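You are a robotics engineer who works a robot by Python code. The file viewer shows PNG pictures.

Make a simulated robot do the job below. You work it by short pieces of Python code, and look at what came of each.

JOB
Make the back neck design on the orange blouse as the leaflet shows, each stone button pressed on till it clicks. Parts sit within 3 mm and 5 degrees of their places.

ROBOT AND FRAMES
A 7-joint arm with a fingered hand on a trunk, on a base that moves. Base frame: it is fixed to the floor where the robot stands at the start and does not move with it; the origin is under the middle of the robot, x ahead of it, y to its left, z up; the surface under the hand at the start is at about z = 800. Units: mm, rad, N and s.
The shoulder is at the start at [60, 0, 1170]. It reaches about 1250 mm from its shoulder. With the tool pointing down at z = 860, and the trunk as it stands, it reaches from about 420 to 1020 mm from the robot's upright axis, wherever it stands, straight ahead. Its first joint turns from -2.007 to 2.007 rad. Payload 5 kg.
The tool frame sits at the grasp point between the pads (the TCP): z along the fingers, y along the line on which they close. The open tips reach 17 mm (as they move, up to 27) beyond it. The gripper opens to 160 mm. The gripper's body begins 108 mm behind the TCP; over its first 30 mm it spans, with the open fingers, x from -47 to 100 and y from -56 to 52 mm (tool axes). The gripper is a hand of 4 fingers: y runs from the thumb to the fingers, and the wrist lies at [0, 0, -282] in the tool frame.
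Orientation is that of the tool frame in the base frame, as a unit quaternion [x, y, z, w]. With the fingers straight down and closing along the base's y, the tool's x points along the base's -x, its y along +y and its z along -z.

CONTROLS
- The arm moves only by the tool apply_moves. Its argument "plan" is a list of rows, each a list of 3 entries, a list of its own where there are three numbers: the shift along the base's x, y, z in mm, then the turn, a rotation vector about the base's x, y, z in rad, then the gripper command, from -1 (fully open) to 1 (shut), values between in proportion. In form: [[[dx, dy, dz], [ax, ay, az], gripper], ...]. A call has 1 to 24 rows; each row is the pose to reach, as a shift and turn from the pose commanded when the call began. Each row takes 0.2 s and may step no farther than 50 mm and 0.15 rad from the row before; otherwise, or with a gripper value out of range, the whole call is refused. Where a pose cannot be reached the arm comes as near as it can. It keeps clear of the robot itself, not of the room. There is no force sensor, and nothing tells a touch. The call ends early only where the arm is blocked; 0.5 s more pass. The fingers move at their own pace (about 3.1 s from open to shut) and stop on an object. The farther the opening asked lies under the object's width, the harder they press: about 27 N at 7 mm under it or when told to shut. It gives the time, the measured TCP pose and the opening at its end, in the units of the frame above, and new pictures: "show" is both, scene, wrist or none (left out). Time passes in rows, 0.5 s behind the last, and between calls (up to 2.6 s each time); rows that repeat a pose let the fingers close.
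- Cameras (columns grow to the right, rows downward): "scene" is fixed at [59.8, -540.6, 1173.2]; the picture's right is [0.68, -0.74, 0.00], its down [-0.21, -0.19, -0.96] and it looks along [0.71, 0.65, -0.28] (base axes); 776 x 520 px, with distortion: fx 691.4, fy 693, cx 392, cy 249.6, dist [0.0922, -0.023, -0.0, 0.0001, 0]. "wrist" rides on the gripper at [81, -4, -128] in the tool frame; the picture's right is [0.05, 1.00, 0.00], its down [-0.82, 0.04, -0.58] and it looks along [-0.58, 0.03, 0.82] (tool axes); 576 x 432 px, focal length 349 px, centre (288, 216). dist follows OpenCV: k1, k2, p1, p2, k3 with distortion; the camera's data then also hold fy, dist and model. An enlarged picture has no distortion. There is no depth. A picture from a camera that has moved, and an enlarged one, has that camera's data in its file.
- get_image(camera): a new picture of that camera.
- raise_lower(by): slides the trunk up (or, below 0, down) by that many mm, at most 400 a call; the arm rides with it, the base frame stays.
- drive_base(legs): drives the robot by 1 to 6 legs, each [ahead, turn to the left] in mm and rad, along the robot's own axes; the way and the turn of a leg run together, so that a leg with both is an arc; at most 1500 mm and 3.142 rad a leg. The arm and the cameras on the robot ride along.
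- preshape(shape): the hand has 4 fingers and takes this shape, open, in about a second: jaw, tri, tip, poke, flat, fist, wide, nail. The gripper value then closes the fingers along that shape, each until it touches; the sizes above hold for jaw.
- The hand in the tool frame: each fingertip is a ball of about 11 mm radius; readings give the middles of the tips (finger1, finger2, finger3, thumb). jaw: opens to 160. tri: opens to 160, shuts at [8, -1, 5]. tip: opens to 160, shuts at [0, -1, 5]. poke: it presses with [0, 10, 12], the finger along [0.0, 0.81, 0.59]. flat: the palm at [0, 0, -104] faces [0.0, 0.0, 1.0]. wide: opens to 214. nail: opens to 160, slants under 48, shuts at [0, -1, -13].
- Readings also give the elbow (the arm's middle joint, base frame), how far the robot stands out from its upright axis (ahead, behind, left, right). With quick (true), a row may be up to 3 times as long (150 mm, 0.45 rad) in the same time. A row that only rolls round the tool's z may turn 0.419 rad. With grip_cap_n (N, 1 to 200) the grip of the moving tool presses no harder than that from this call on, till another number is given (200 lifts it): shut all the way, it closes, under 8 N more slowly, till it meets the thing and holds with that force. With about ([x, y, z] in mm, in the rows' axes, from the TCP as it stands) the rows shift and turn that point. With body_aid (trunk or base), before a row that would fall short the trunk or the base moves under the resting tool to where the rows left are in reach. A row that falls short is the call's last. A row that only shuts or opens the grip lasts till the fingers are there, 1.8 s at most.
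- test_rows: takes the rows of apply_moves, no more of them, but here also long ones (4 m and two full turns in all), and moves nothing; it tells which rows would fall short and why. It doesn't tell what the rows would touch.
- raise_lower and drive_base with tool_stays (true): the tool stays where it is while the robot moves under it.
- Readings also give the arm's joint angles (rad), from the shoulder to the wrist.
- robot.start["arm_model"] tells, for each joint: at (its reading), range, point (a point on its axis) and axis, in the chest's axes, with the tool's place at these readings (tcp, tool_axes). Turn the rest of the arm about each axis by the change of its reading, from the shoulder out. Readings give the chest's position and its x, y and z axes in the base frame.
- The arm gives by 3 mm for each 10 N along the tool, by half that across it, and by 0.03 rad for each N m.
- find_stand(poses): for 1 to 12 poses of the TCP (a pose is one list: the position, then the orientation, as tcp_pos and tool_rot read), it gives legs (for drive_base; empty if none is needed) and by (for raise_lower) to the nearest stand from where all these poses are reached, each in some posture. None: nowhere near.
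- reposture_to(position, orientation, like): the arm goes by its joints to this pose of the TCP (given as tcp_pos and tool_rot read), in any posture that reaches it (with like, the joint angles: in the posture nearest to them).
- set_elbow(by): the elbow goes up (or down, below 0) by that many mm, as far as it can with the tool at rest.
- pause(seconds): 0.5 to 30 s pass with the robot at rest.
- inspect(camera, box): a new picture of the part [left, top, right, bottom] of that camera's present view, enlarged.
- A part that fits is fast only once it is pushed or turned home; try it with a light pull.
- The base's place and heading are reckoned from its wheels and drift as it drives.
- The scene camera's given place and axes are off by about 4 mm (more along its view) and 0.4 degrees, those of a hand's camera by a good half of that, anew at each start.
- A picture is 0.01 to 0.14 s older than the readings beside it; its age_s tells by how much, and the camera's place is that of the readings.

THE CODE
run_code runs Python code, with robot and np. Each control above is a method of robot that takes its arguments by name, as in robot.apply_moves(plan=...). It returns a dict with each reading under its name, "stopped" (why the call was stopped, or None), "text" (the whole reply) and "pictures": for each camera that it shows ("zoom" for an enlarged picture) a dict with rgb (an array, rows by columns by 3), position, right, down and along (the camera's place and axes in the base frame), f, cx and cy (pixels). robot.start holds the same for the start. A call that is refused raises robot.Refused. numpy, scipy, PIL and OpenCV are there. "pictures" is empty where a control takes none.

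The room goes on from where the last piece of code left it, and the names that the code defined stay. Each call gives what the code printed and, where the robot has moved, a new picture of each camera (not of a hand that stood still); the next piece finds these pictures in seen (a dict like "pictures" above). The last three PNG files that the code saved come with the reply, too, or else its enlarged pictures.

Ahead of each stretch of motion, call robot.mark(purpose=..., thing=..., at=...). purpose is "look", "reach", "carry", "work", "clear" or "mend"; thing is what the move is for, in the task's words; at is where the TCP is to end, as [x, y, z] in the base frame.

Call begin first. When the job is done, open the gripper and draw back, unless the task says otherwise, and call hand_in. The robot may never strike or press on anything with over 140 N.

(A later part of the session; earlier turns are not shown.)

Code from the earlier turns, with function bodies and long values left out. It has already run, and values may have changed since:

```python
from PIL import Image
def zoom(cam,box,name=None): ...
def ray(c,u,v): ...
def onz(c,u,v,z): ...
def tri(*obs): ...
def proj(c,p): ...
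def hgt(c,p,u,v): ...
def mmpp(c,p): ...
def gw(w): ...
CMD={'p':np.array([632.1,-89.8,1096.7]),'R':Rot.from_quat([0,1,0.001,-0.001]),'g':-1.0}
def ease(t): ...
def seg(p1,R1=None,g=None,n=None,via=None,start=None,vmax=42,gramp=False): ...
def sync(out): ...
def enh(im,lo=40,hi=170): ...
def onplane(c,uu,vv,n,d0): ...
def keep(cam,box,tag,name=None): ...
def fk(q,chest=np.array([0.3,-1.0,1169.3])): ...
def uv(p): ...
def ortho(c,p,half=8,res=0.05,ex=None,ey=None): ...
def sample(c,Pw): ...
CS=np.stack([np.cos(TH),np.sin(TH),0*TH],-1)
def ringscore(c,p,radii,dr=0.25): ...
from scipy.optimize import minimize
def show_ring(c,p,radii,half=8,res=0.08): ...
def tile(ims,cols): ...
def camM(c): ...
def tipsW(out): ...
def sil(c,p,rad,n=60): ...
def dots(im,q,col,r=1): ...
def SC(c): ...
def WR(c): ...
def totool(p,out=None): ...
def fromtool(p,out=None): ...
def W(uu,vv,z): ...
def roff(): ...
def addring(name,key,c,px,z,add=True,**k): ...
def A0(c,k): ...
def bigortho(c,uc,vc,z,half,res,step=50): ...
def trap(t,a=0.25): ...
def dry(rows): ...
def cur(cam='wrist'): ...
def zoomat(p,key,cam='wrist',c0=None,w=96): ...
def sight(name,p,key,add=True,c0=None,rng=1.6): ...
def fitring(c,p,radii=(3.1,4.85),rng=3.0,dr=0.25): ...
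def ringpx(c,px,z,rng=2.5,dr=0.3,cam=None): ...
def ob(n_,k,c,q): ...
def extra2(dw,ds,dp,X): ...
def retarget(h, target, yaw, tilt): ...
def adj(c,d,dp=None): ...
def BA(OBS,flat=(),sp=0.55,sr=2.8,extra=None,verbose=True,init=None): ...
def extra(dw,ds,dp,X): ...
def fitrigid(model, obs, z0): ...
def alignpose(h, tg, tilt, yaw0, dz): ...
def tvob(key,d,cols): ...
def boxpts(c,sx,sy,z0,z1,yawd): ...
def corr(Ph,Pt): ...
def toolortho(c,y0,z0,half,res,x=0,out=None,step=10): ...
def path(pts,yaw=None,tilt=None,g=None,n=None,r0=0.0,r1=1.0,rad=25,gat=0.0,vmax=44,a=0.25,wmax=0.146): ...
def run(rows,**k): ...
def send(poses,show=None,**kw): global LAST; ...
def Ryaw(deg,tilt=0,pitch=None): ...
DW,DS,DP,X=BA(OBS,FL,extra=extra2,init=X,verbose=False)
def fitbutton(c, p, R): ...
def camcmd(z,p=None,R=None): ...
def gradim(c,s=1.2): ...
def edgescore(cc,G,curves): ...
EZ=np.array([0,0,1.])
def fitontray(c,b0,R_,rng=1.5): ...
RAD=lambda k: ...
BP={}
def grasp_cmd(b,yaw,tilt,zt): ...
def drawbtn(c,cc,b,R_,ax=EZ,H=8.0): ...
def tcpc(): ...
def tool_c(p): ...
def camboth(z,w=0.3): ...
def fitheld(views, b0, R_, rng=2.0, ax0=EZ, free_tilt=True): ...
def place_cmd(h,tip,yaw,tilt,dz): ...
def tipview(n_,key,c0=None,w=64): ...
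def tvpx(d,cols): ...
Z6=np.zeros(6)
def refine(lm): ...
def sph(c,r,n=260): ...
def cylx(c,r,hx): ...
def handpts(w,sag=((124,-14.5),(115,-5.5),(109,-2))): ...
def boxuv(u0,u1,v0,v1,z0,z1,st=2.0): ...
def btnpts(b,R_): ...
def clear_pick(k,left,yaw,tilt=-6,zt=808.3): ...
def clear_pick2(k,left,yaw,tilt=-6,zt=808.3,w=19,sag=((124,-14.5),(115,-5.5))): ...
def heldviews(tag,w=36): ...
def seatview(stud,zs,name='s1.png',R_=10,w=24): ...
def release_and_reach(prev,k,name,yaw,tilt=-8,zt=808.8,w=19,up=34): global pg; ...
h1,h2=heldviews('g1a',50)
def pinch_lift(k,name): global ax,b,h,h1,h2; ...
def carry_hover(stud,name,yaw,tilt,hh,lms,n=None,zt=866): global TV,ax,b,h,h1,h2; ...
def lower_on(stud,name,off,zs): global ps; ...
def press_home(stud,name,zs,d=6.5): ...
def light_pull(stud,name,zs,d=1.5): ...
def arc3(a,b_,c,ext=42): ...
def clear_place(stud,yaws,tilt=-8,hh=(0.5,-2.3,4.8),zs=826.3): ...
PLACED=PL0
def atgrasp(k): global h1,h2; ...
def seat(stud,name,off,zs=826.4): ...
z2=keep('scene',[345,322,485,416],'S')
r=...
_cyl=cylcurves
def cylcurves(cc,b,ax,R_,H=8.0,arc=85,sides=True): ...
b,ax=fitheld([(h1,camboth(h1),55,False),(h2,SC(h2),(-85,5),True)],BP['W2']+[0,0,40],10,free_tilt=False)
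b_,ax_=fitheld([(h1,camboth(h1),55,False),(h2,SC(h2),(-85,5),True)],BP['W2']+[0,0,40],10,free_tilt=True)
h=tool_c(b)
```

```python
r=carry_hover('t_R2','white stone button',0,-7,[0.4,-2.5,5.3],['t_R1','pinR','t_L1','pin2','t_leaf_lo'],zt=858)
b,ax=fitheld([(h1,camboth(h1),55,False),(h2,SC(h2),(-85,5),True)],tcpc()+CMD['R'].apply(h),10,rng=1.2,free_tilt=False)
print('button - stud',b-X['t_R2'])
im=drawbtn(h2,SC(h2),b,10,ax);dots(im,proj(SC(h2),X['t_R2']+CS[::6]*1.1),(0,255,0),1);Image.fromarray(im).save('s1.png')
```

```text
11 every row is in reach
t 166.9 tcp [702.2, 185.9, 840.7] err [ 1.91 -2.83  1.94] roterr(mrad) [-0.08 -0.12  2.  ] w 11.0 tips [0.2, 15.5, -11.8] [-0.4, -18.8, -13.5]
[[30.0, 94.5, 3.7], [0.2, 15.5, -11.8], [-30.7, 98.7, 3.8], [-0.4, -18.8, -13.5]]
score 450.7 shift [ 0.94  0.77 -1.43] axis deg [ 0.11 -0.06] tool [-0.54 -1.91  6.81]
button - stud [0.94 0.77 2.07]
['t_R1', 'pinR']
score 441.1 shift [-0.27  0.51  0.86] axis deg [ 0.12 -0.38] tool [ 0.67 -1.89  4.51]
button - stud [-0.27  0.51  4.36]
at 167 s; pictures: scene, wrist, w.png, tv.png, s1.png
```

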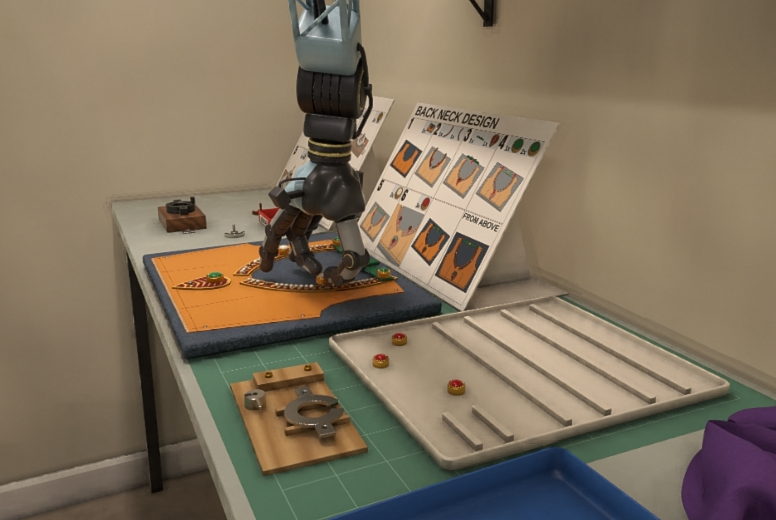

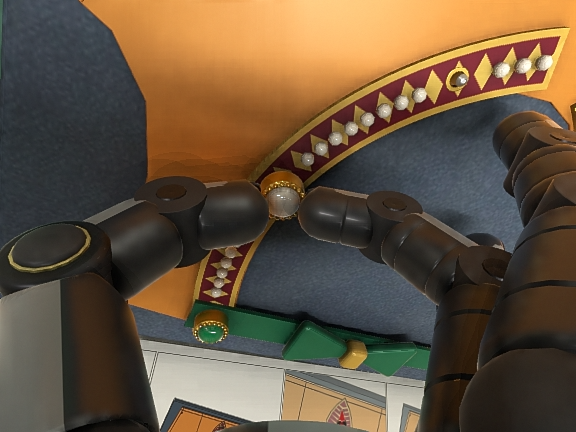

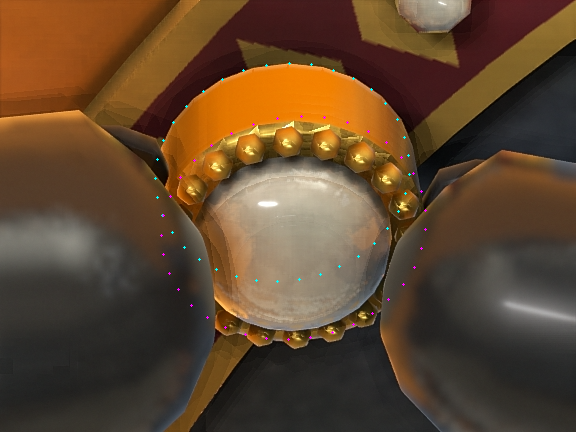

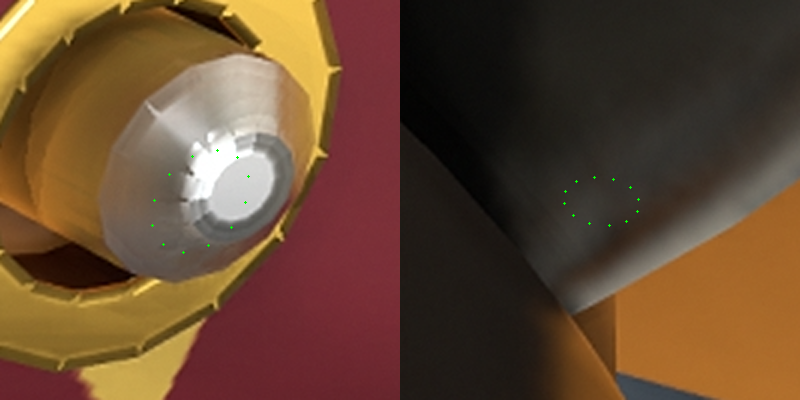

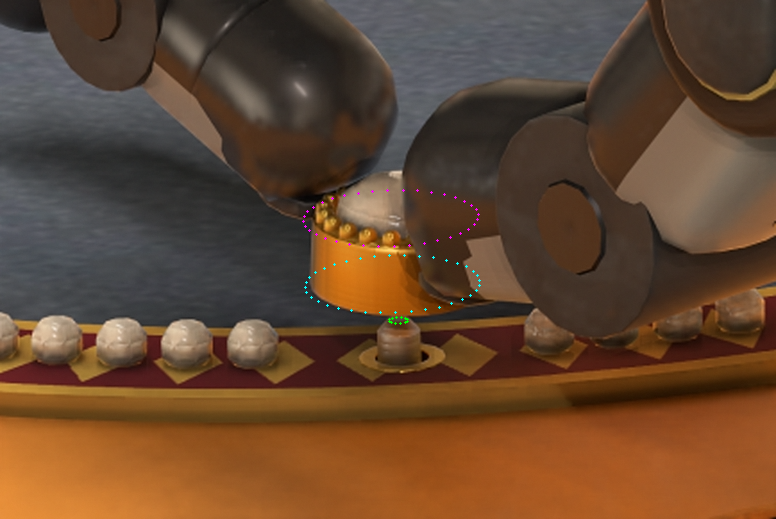

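```python
dp=refine(tvpx({'t_R1':(243,187)},2))
cw=adj(camboth(h1),Z6,dp);cs=SC(h2)
def fitmanual(cw,h1,cs,left,bottom,b0):
    G=gradim(h1)
    def f(x):
        bb=b0+x;q=proj(cs,bb+CS*10)
        return -edgescore(cw,G,cylcurves(cw,bb,EZ,10,arc=55,sides=False))/8+((q[:,0].min()-left)/1.5)**2+((q[:,1].max()-bottom)/1.5)**2
    rs=np.random.RandomState(1);S=rs.uniform(-1.5,1.5,(1500,3));v=np.array([f(x) for x in S])
    o=min((minimize(f,x0,method='Nelder-Mead',options=dict(xatol=0.01,fatol=0.01)) for x0 in S[np.argsort(v)[:5]]),key=lambda o:o.fun)
    print(o.fun);return b0+o.x
for c_ in (camboth(h1),cw):
    b=fitmanual(c_,h1,cs,311,316,tcpc()+CMD['R'].apply(h));print('button - stud',b-X['t_R2'],tool_c(b))
im=drawbtn(h2,cs,b,10);dots(im,proj(cs,X['t_R2']+CS[::6]*1.1),(0,255,0),1);Image.fromarray(im).save('s1.png');Image.fromarray(drawbtn(h1,cw,b,10)).save('w.png')
```

```text
pose fix [ 0.4  -0.56 -0.41 -0.5  -0.33 -0.07] res [-0.07  0.02]
-30.293617684276704
button - stud [0.17 0.53 3.6 ] [ 0.23 -1.96  5.26]
-36.849487688447695
button - stud [ 0.17 -0.05  3.92] [ 0.23 -2.5   4.88]
at 167 s; pictures: s1.png, w.png
```

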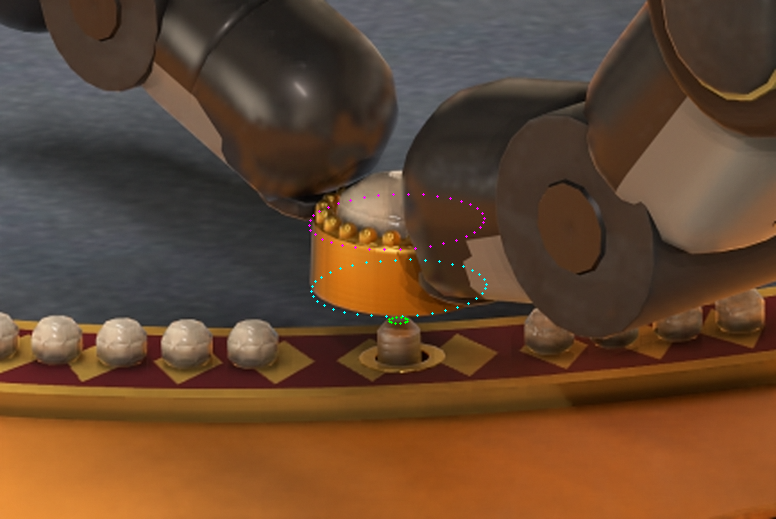

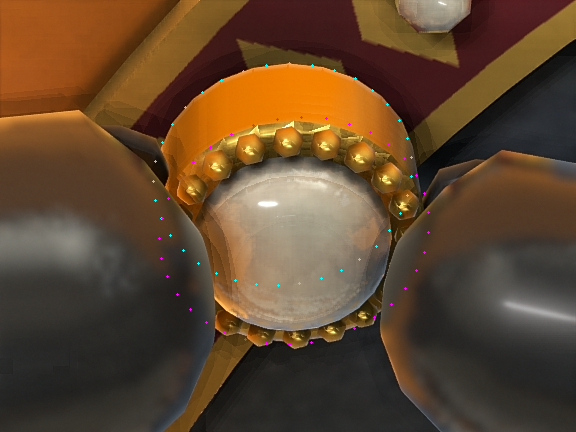

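```python
ARC=[(-70,0)]
def seatview(stud,zs,name='s1.png',R_=10,w=24):
    q=proj(SC(cur('scene')),X[stud])
    c=keep('scene',[int(q[0])-w,int(q[1])-w*2//3-2,int(q[0])+w,int(q[1])+w*2//3-2],'seat')
    cc=SC(c);G=gradim(c);bs=np.r_[X[stud][:2],zs]
    e=np.cross(bs-cc['position'],EZ);e/=np.linalg.norm(e)
    f=lambda x:-edgescore(cc,G,cylcurves(cc,bs+e*x[0]+EZ*x[1],EZ,R_,arc=ARC[0]))
    g=min((f([a,d]),a,d) for a in np.arange(-1.0,1.01,.2) for d in np.arange(-0.2,4.6,.2));x0=np.array(g[1:])
    o=minimize(f,x0,method='Nelder-Mead',options=dict(xatol=0.01,initial_simplex=[x0,x0+[.1,0],x0+[0,.1]]))
    print(stud,'side %.2f above seat %.2f score %.0f'%(o.x[0],o.x[1],-o.fun))
    Image.fromarray(drawbtn(c,cc,bs,R_)).save(name);return o.x
x=seat('t_R2','white stone button',[0.15,0.05])
```

```text
t 168.0 tcp [703.5, 185.6, 832.8] err [ 3.36 -3.08  2.15] roterr(mrad) [-0.08 -2.12  1.87] w 11.0 tips [0.2, 15.5, -11.8] [-0.4, -18.8, -13.5]
[[30.0, 94.5, 3.7], [0.2, 15.5, -11.8], [-30.7, 98.7, 3.8], [-0.4, -18.8, -13.5]]
t_R2 side 0.84 above seat 0.61 score 276
at 168 s; pictures: scene, wrist, s1.png
```

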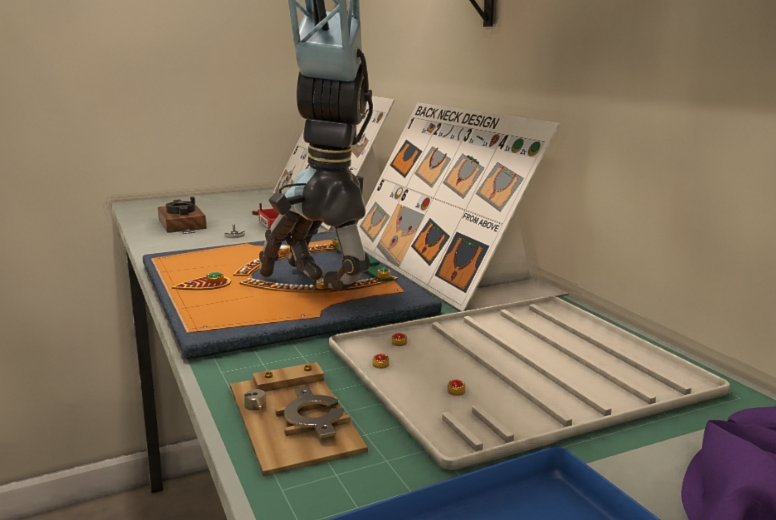

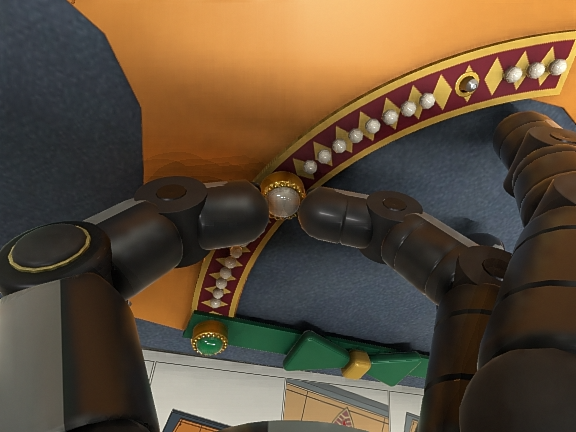

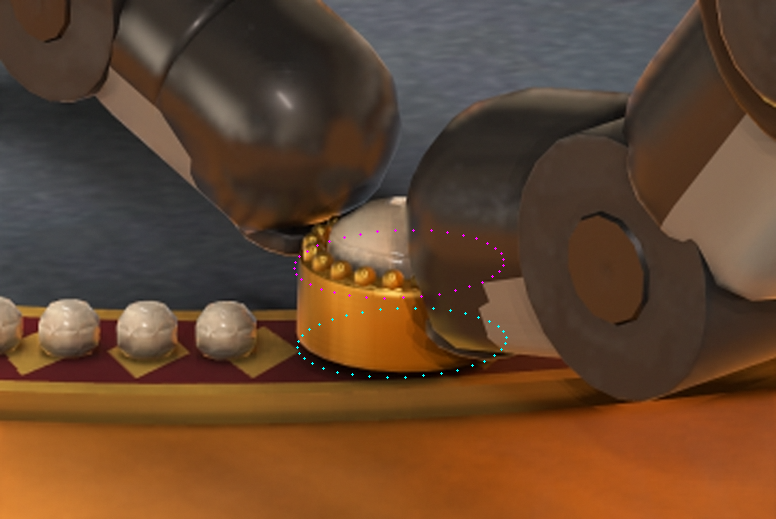

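```python
x=press_home('t_R2','white stone button',826.4)
if x[1]<0.3: x=light_pull('t_R2','white stone button',826.4)
```

```text
t 168.7 tcp [701.7, 186.1, 830.2] err [ 1.56 -2.58  6.05] roterr(mrad) [-0.08 -2.12  1.87] w 11.1 tips [0.2, 16.1, -11.3] [-0.4, -18.8, -13.5]
[[29.8, 96.2, 4.1], [0.2, 16.1, -11.3], [-29.8, 96.6, 3.8], [-0.4, -18.8, -13.5]]
t_R2 side -0.05 above seat -0.19 score 248
t 169.6 tcp [701.9, 184.9, 831.9] err [ 1.76 -3.78 -0.25] roterr(mrad) [-0.08 -0.12  2.  ] w 10.0 tips [0.2, 16.1, -11.3] [-0.4, -18.8, -13.5]
[[29.5, 93.5, 4.8], [0.2, 16.1, -11.3], [-29.7, 93.1, 5.4], [-0.4, -18.8, -13.5]]
t_R2 side -0.05 above seat -0.18 score 251
at 170 s; pictures: scene, wrist, s2.png, s3.png
```

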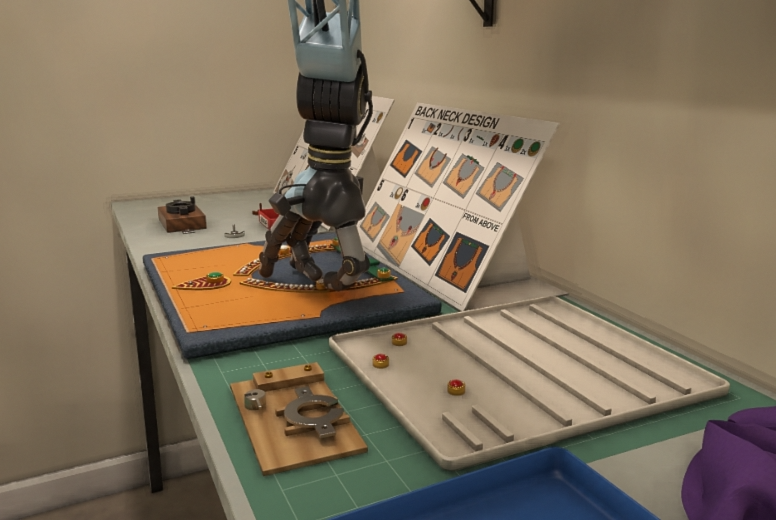

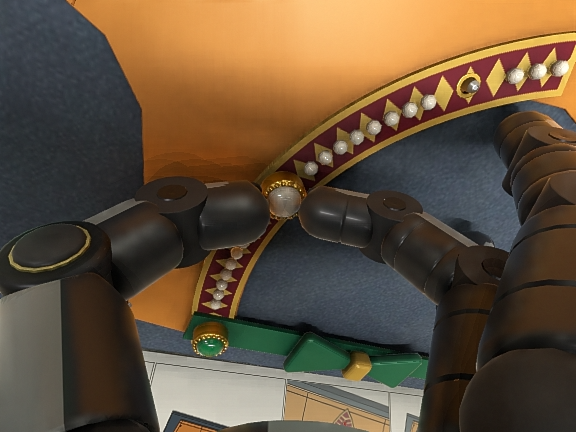

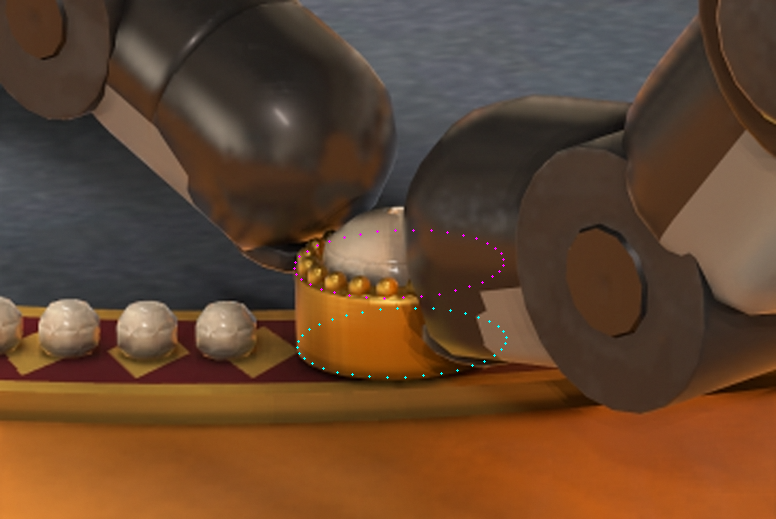

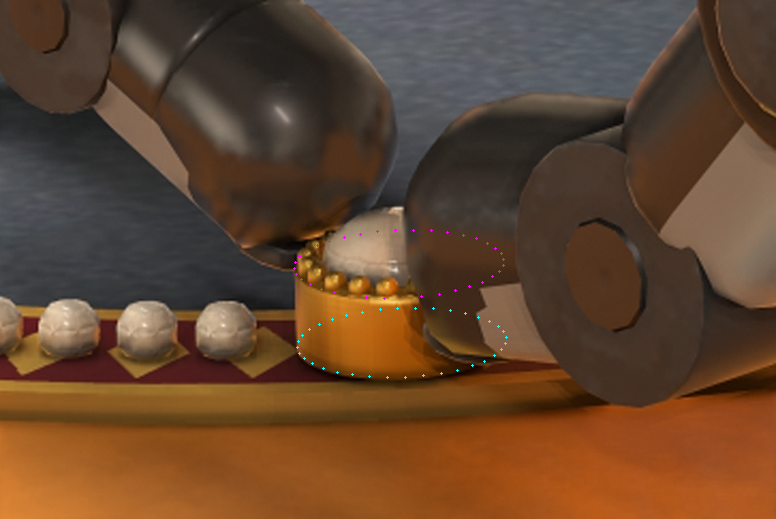

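```python
PLACED['t_R2']=(826.3,10)
left=['R2','R1','R3']
z2=keep('scene',[345,322,485,416],'S')
for k in left:
    b_,s=fitontray(z2,BP[k],10);print(k,b_-BP[k],round(s));BP[k]=b_
print('R2');clear_pick2('R2',left,[-20,-10,0,10,20,25,30],-8,808.8)
print('R1');clear_pick2('R1',left[1:],[20,30,35,40,50,60,70,80,90],-8,808.8)
print('R3');clear_pick2('R3',left[2:],[-10,0,10,20,30,35,40],-8,808.8)
```

```text
R2 [-0.01 -0.01  0.  ] 285
R1 [-0.01 -0.01  0.  ] 268
R3 [ 0.01 -0.01  0.  ] 265
R2
-20 pinch 21.0 [536. 172. 814.] spare 0.8 [600. 330. 823.] low 804.1 819.5
-10 pinch 16.9 [536. 252. 814.] spare 0.9 [580. 322. 823.] low 804.1 819.5
0 pinch 12.7 [536. 248. 814.] spare 0.6 [560. 330. 823.] low 804.1 819.5
10 pinch 11.1 [536. 238. 814.] spare 0.4 [532. 330. 823.] low 804.1 819.5
20 pinch 8.8 [536. 232. 814.] spare 0.4 [516. 322. 823.] low 804.1 819.5
25 pinch 7.8 [536. 228. 814.] spare 4.2 [504. 322. 823.] low 804.1 819.5
30 pinch 6.7 [536. 226. 814.] spare 3.0 [460. 242. 830.] low 804.1 819.5
R1
20 pinch 9.0 [592. 292. 814.] spare 0.5 [516. 322. 819.] low 804.1 819.5
30 pinch 5.7 [677. 231. 812.] spare 0.4 [536. 354. 823.] low 804.1 819.5
35 pinch 4.0 [677. 237. 812.] spare 0.4 [540. 338. 823.] low 804.1 819.5
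40 pinch 3.1 [677. 241. 812.] spare 0.6 [524. 330. 823.] low 804.1 819.5
50 pinch 1.8 [677. 253. 812.] spare 1.1 [516. 322. 819.] low 804.1 819.5
60 pinch 2.0 [677. 263. 812.] spare 0.5 [488. 242. 826.] low 804.1 819.5
70 pinch 2.8 [677. 253. 812.] spare 0.6 [498. 232. 830.] low 804.1 819.5
80 pinch 1.9 [677. 257. 812.] spare 1.3 [498. 200. 830.] low 804.1 819.5
90 pinch 0.4 [666. 292. 814.] spare 0.7 [492. 236. 830.] low 804.1 819.5
R3
-10 pinch 0.2 [615.  59. 810.] spare 20.9 [536. 220. 814.] low 804.1 819.5
0 pinch 5.9 [615.  67. 812.] spare 8.2 [536. 210. 814.] low 804.1 819.5
10 pinch 13.0 [615.  67. 812.] spare 5.6 [532. 194. 814.] low 804.1 819.5
20 pinch 9.8 [677.  77. 812.] spare 11.1 [532. 178. 814.] low 804.1 819.5
30 pinch 5.1 [677.  87. 812.] spare 7.4 [536. 208. 814.] low 804.1 819.5
35 pinch 3.5 [677.  93. 812.] spare 5.5 [536. 200. 814.] low 804.1 819.5
40 pinch 2.6 [677.  99. 812.] spare 3.4 [490. 138. 822.] low 804.1 819.5
at 170 s; pictures: 503_zoom.png
```

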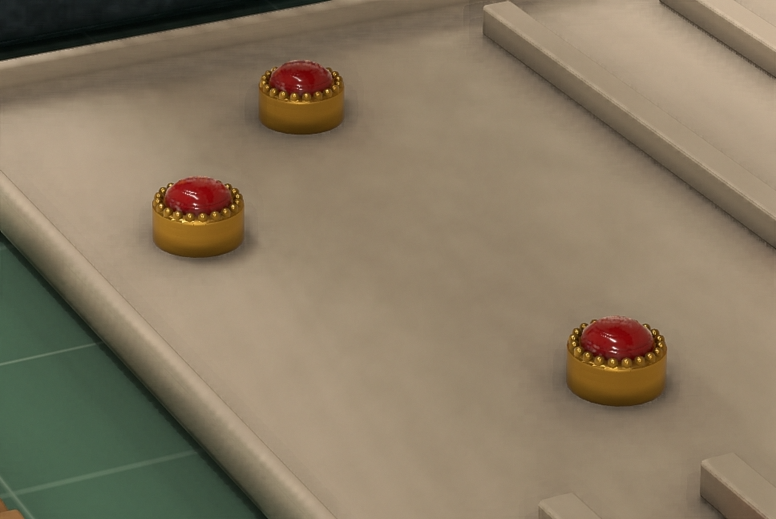

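```python
ARC[0]=85
r=release_and_reach('white stone button','R2','red stone button',27)
atgrasp('R2');seatview('t_R2',826.4,'s2.png');
```

```text
t 171.3 tcp [701.8, 187.6, 834.8] err [ 1.66 -1.08 -0.35] roterr(mrad) [-0.08 -0.12  2.  ] w 19.1 tips [-0.1, 20.0, -11.8] [-0.5, -22.0, -13.6]
11
t 174.0 tcp [604.2, -23.5, 808.7] err [ 1.9  -2.86  0.8 ] roterr(mrad) [-1.41 -1.23  4.11] w 19.1 tips [-0.1, 20.0, -11.8] [-0.5, -22.0, -13.6]
[[29.5, 123.7, -14.8], [-0.1, 20.0, -11.8], [-29.9, 125.0, -15.5], [-0.5, -22.0, -13.6]]
t_R2 side -0.04 above seat 1.36 score 125
at 174 s; pictures: scene, wrist, w.png, s1.png, s2.png
```

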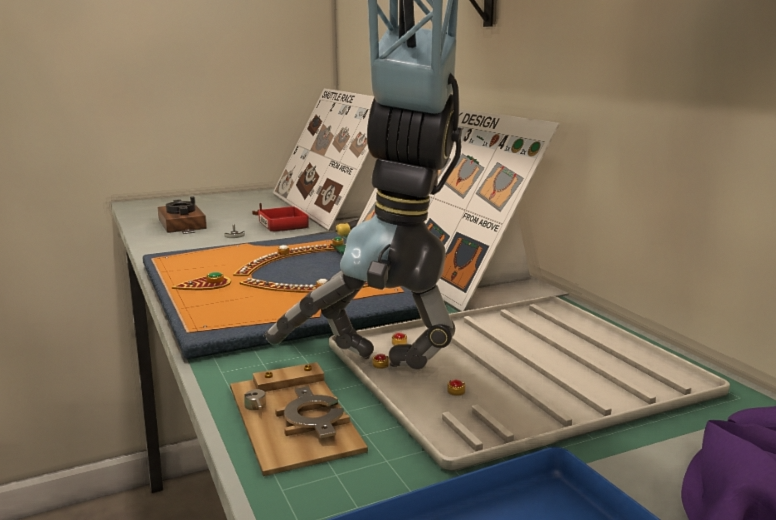

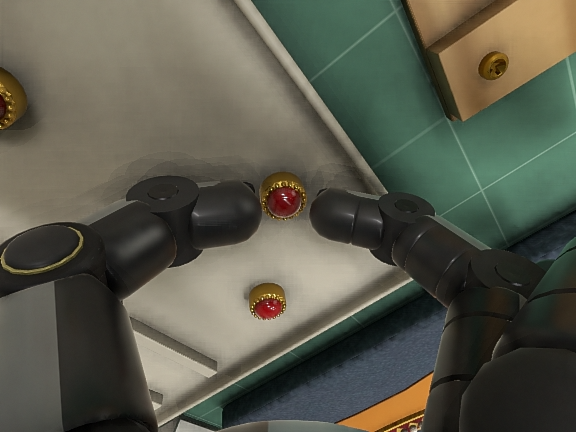

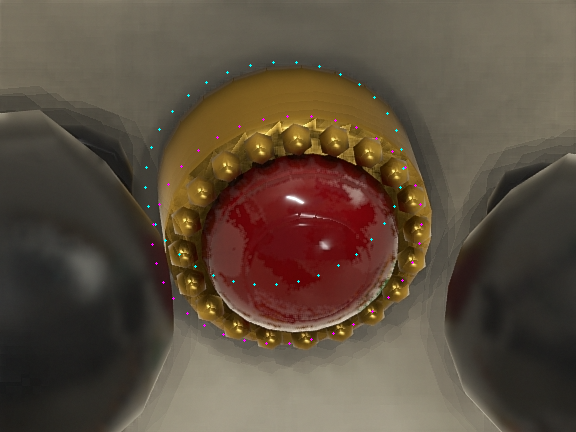

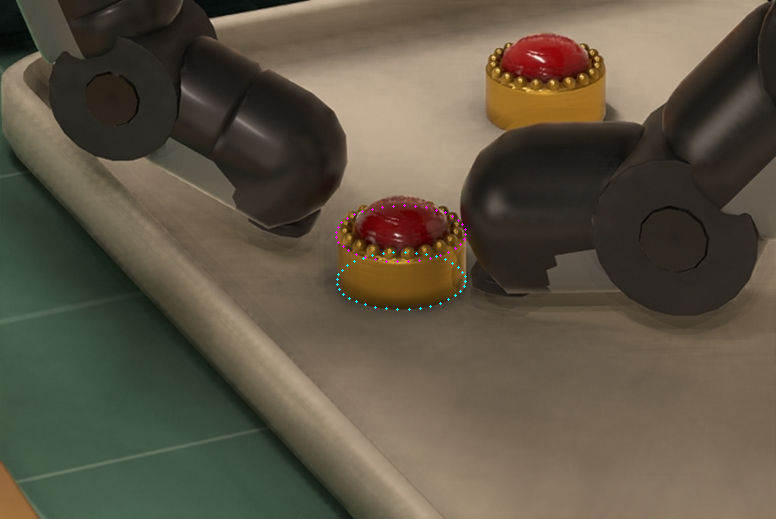

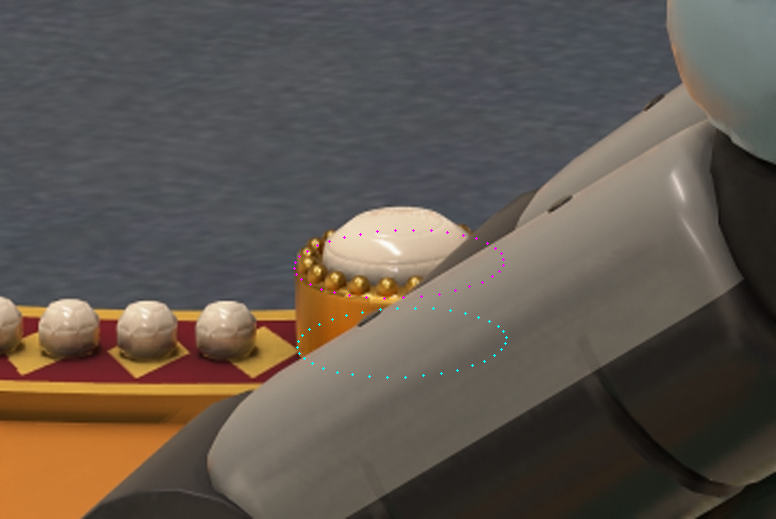

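```python
r=pinch_lift('R2','red stone button')
if 9.3<r['grip_width']<12.8 and np.linalg.norm(h-[0.5,-2.3,5.0])<2.5:
    r=carry_hover('t_L1','red stone button',40,-8,0.3*h+0.7*np.array([0.4,-2.5,5.1]),['t_R1','pinL','pinL3','t_leaf_lo'],zt=860)
```

```text
t 176.2 tcp [603.8, -22.8, 848.6] err [ 1.5  -2.16  0.7 ] roterr(mrad) [-1.41 -1.23  4.11] w 11.6 tips [-0.2, 16.0, -12.6] [0.5, -18.9, -14.0]
[[29.4, 94.5, 4.6], [-0.2, 16.0, -12.6], [-30.7, 93.7, 4.3], [0.5, -18.9, -14.0]]
score 425.3 shift [ 0.21  1.6  -0.37] axis deg [ 0.1  -0.21] tool [-0.16 -1.65  5.49]
15 every row is in reach
t 179.5 tcp [692.4, 353.7, 839.2] err [ 1.41 -2.02  0.5 ] roterr(mrad) [ 3.9  -2.5  -1.07] w 11.5 tips [-0.2, 16.0, -12.6] [0.5, -18.9, -14.0]
[[29.4, 94.5, 4.6], [-0.2, 16.0, -12.6], [-30.7, 93.7, 4.3], [0.5, -18.9, -14.0]]
score 460.1 shift [-0.26  0.12  0.28] axis deg [ 0.03 -0.19] tool [ 0.35 -1.94  4.98]
button - stud [-0.26  0.12  3.78]
['pinL', 'pinL3']
at 180 s; pictures: scene, wrist, w.png, s1.png, tv.png
```

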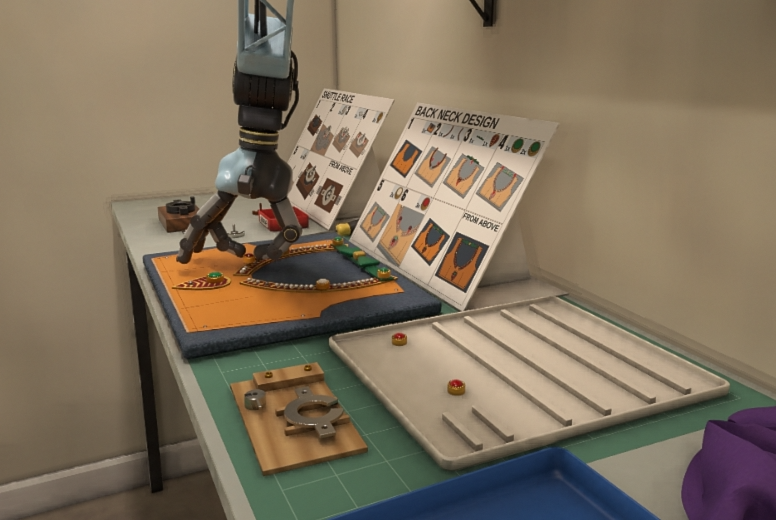

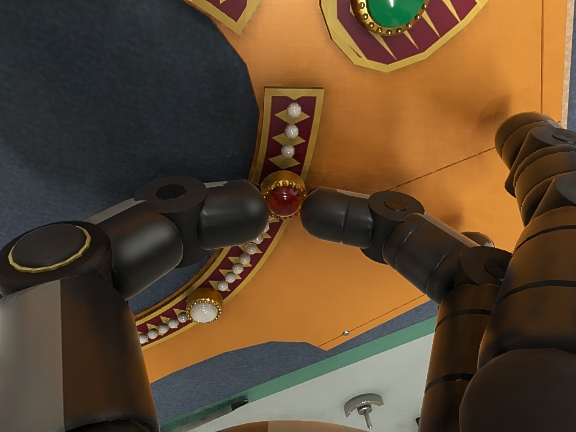

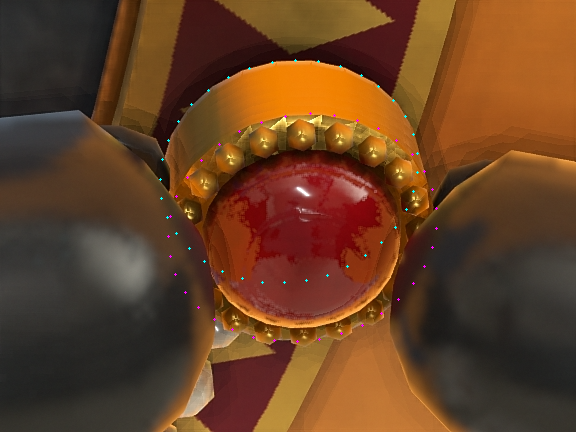

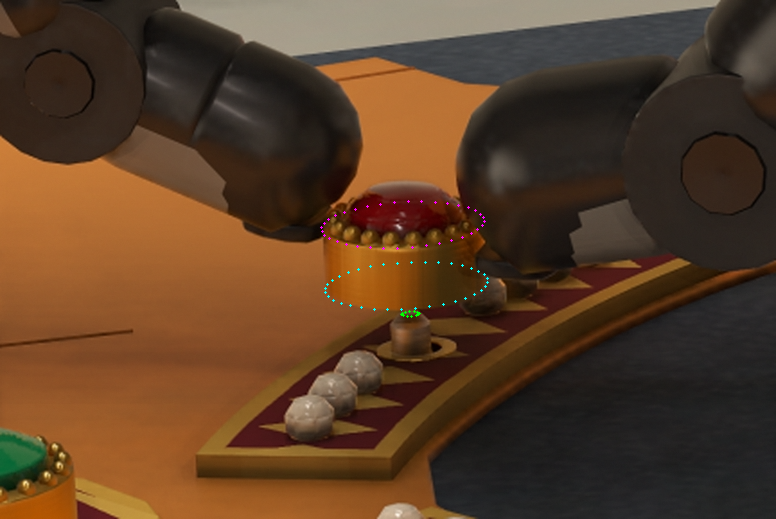

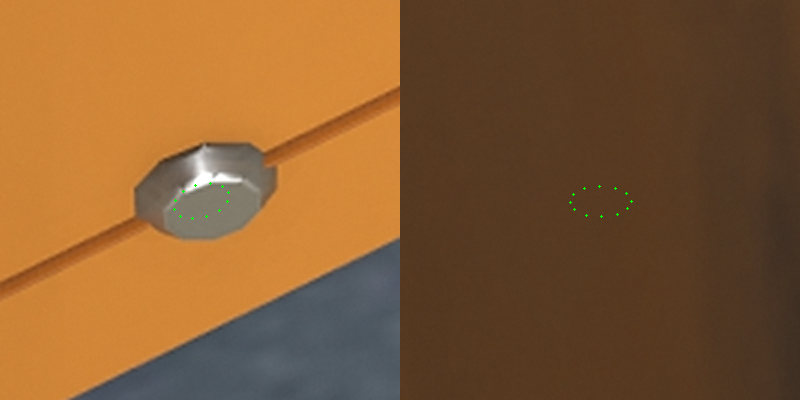

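```python
b1=b.copy()
dp=refine(tvpx({'pinL':(211,210)},2))
b,ax=fitheld([(h1,adj(camboth(h1),Z6,dp),55,False),(h2,SC(h2),85,True)],b,10,rng=0.8,free_tilt=False)
print('button - stud',b-X['t_L1'])
b=0.6*b+0.4*b1;off=b-X['t_L1']
if np.linalg.norm(off[:2])<1.0: x=seat('t_L1','red stone button',off)
```

```text
pose fix [ 0.09 -0.21 -0.31 -0.57  0.23 -0.46] res [-0.03 -0.02]
score 461.1 shift [-0.03 -0.33 -0.  ] axis deg [ 0.05 -0.15] tool [ 0.59 -2.18  4.95]
button - stud [-0.3  -0.21  3.78]
t 180.5 tcp [691.7, 353.7, 831.7] err [ 0.43 -2.1   1.  ] roterr(mrad) [ 3.9  -2.5  -1.07] w 11.5 tips [-0.2, 16.0, -12.6] [0.5, -18.9, -14.0]
[[29.4, 94.5, 4.6], [-0.2, 16.0, -12.6], [-30.7, 93.7, 4.3], [0.5, -18.9, -14.0]]
t_L1 side -0.25 above seat 0.57 score 184
t 181.2 tcp [693.5, 354.3, 829.8] err [ 2.23 -1.5   5.6 ] roterr(mrad) [ 4.58 -4.37 -1.2 ] w 11.6 tips [-0.7, 16.6, -11.8] [0.5, -18.9, -14.0]
[[29.8, 95.5, 4.1], [-0.7, 16.6, -11.8], [-29.9, 96.0, 3.8], [0.5, -18.9, -14.0]]
t_L1 side -0.10 above seat -0.07 score 186
t 182.1 tcp [692.9, 352.6, 830.9] err [ 1.63 -3.2  -1.3 ] roterr(mrad) [ 3.9  -2.5  -1.07] w 10.6 tips [-0.5, 15.9, -11.5] [0.5, -18.9, -14.0]
[[29.7, 94.1, 4.1], [-0.5, 15.9, -11.5], [-29.4, 94.3, 4.9], [0.5, -18.9, -14.0]]
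t_L1 side -0.10 above seat -0.07 score 187
at 182 s; pictures: scene, wrist, s1.png, s2.png, s3.png
```

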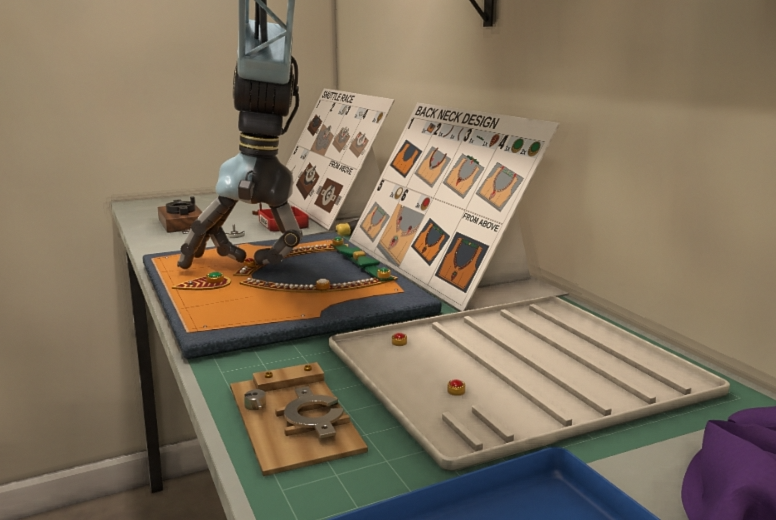

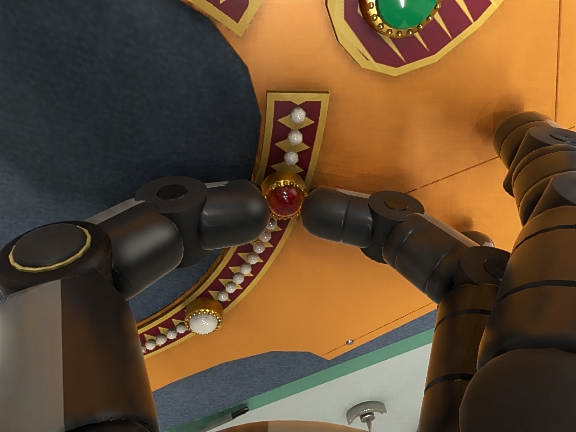

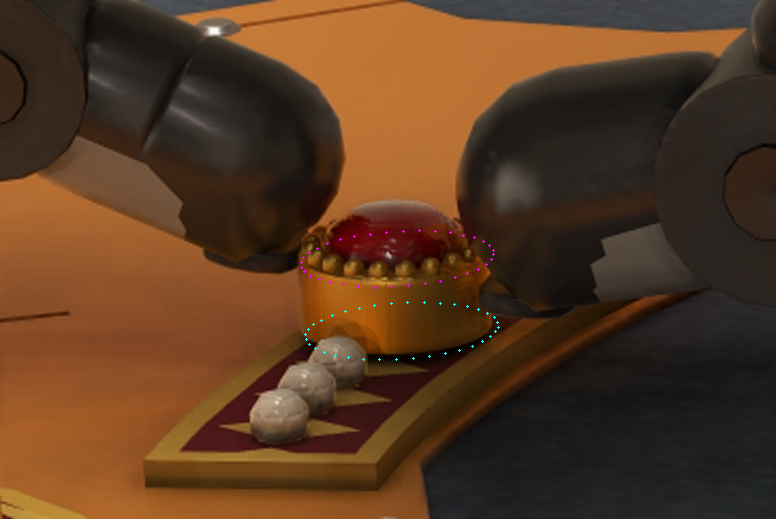

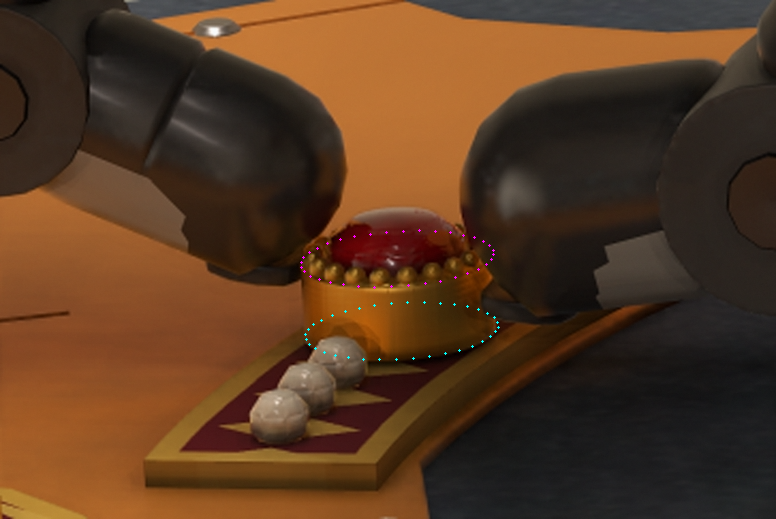

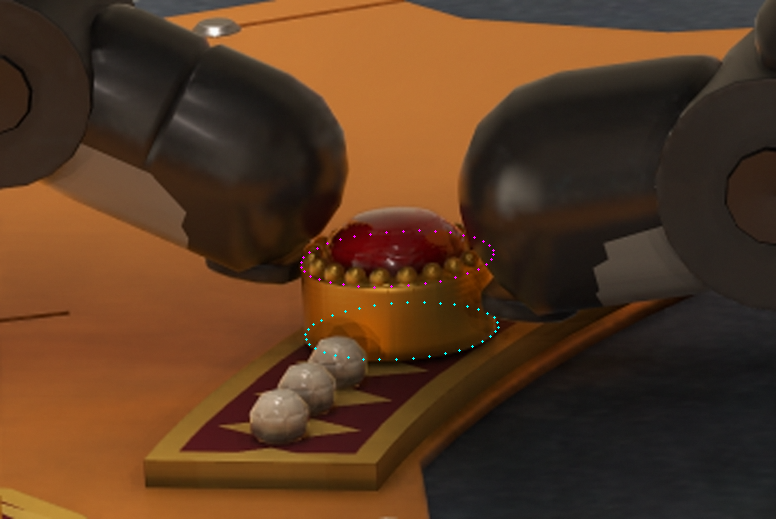

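```python
PLACED['t_L1']=(826.3,10)
r=release_and_reach('red stone button','R1','red stone button',67,zt=809.0)
atgrasp('R1');seatview('t_L1',826.4,'s2.png');
```

```text
t 183.8 tcp [693.4, 353.4, 835.7] err [ 2.13 -2.4   0.5 ] roterr(mrad) [ 3.9  -2.5  -1.07] w 18.8 tips [0.2, 19.3, -12.0] [0.6, -22.6, -14.0]
15
t 187.4 tcp [665.4, 2.2, 808.9] err [ 1.78 -2.18  0.8 ] roterr(mrad) [-0.89  0.7  -1.08] w 19.2 tips [0.2, 19.3, -12.0] [0.6, -22.6, -14.0]
[[30.3, 123.3, -15.8], [0.2, 19.3, -12.0], [-30.0, 125.2, -14.6], [0.6, -22.6, -14.0]]
t_L1 side -0.12 above seat -0.04 score 263
at 187 s; pictures: scene, wrist, w.png, s1.png, s2.png
```

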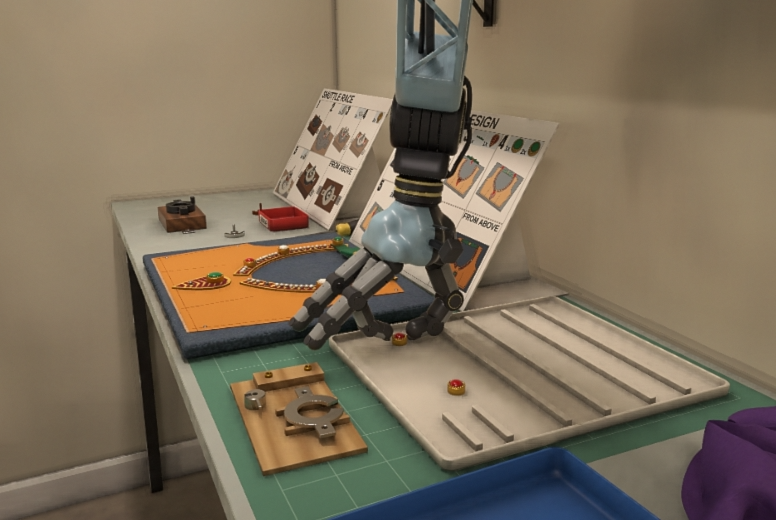

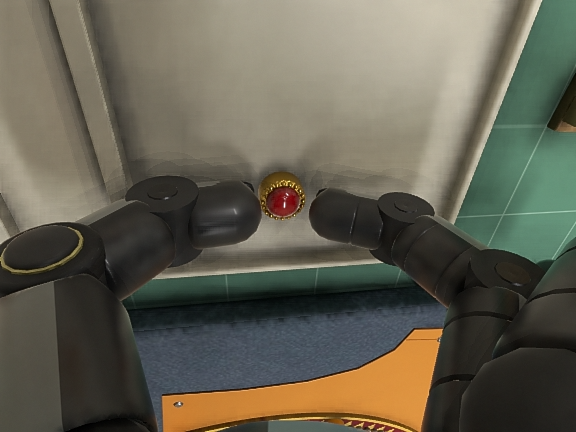

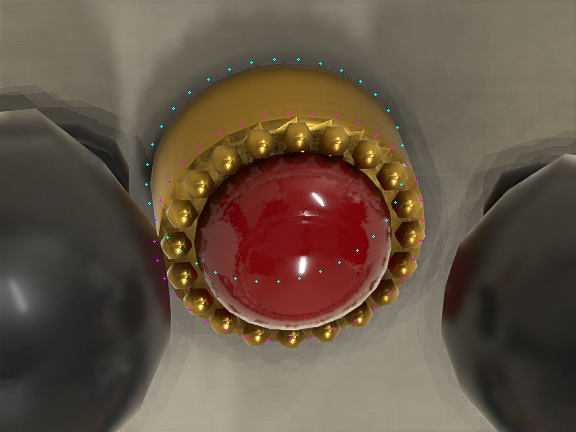

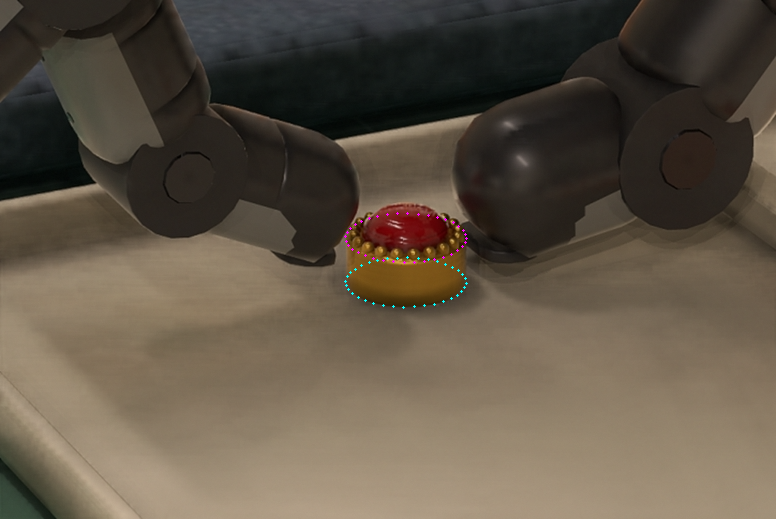

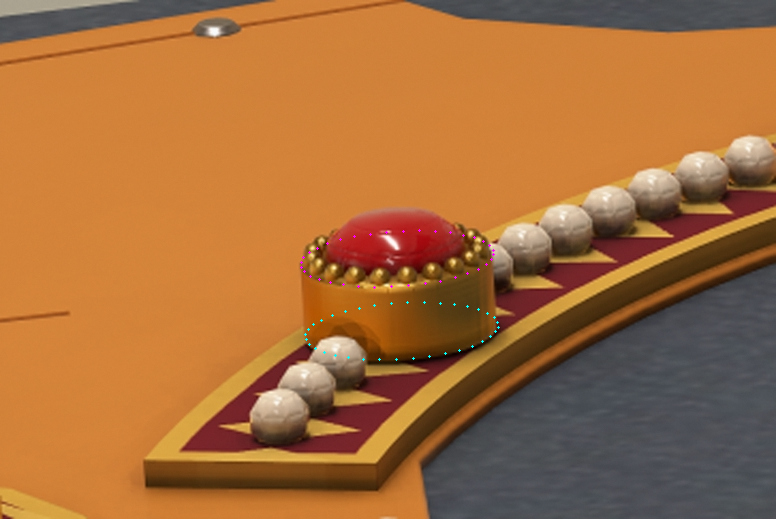

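```python
r=pinch_lift('R1','red stone button')
if 9.3<r['grip_width']<12.8 and np.linalg.norm(h-[0.5,-2.3,5.0])<2.5:
    r=carry_hover('t_R1','red stone button',76,-8,0.3*h+0.7*np.array([0.4,-2.4,5.1]),['t_leaf_lo','pinL','pinL3','pin2'],zt=858)
```

```text
t 189.7 tcp [665.6, 1.8, 848.6] err [ 1.98 -2.58  0.5 ] roterr(mrad) [-0.89  0.7  -1.08] w 11.4 tips [0.1, 16.9, -12.4] [-0.1, -19.1, -12.9]
[[30.3, 94.8, 5.6], [0.1, 16.9, -12.4], [-29.6, 95.6, 3.5], [-0.1, -19.1, -12.9]]
score 415.2 shift [ 0.63  1.36 -0.71] axis deg [ 0.29 -0.23] tool [-0.71 -2.76  5.88]
11 every row is in reach
t 192.1 tcp [652.2, 256.7, 840.3] err [ 1.3  -2.88  1.52] roterr(mrad) [ 5.58 -0.54 -0.53] w 11.3 tips [0.1, 16.9, -12.4] [-0.3, -18.9, -13.1]
[[30.3, 94.8, 5.6], [0.1, 16.9, -12.4], [-29.6, 95.6, 3.5], [-0.3, -18.9, -13.1]]
score 468.8 shift [-0.32 -0.27  1.13] axis deg [ 0.37 -0.2 ] tool [ 0.41 -2.11  4.25]
button - stud [-0.32 -0.27  4.63]
['t_leaf_lo', 'pinL']
at 192 s; pictures: scene, wrist, w.png, s1.png, tv.png
```

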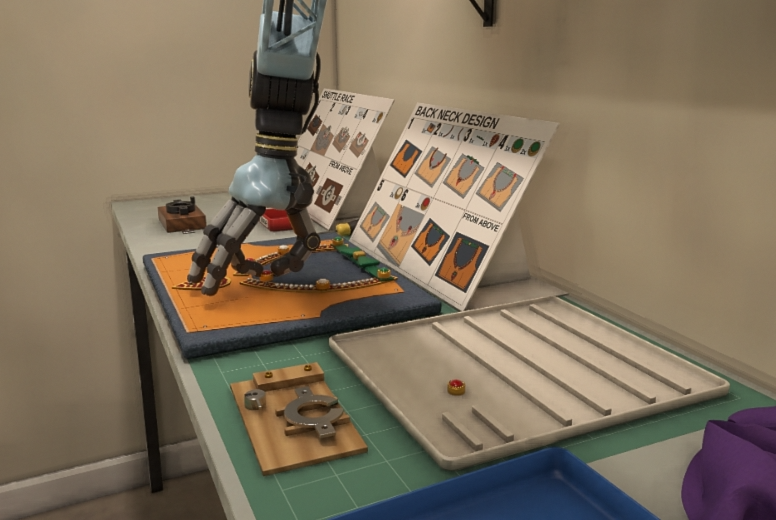

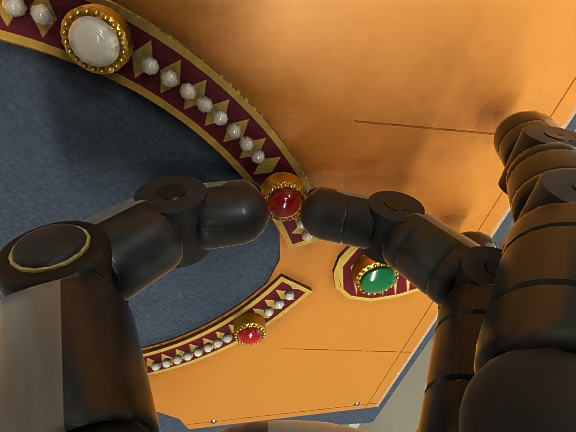

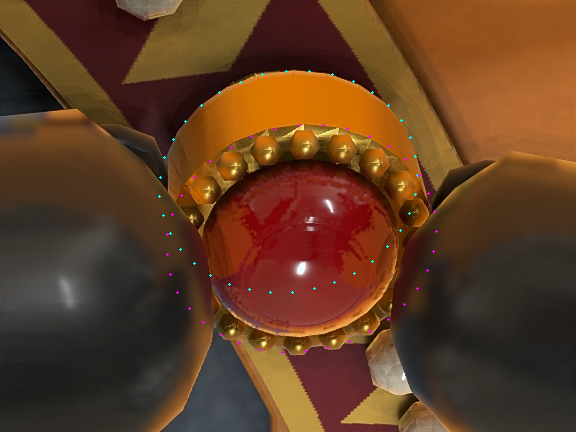

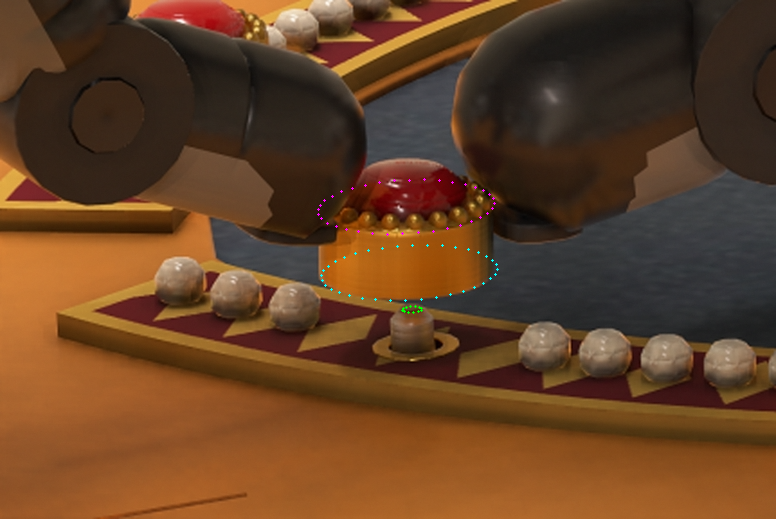

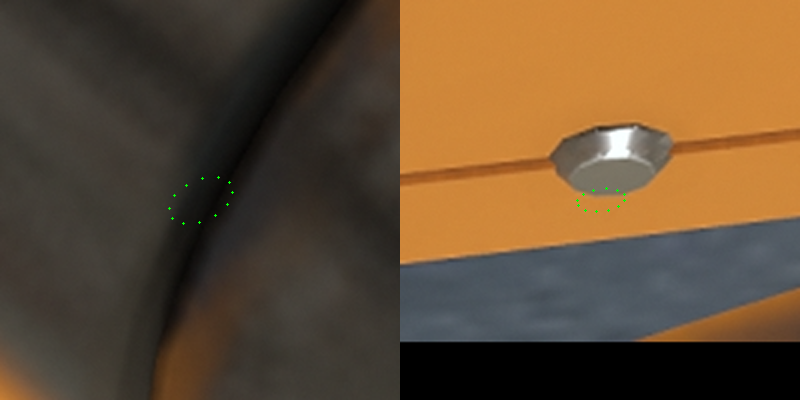

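```python
b1=b.copy()
lm=tvpx({'pinL':(612,176)},2)
dp=refine(lm)
c0=cur();ims=[]
for k,R__ in (('t_R2',10),('t_L1',10),('t_leaf_hi',13)):
    z=zoomat(np.r_[X[k][:2],831],'x',c0=c0,w=112 if k=='t_R2' else 80)
    ims.append(drawbtn(z,adj(camboth(z),Z6,dp),np.r_[X[k][:2],826.3],R__))
Image.fromarray(tile(ims,2)).save('tv.png')
b,ax=fitheld([(h1,adj(camboth(h1),Z6,dp),55,False),(h2,SC(h2),85,True)],b,10,rng=0.8,free_tilt=False)
print('button - stud',b-X['t_R1'])
```

```text
pose fix [ 0.26  0.07  0.51  1.49 -0.77 -0.99] res [-0.02  0.04]
score 479.6 shift [ 0.28  0.43 -0.15] axis deg [ 0.2  -0.24] tool [-0.08 -2.29  4.38]
button - stud [-0.04  0.17  4.48]
at 192 s; pictures: tv.png
```

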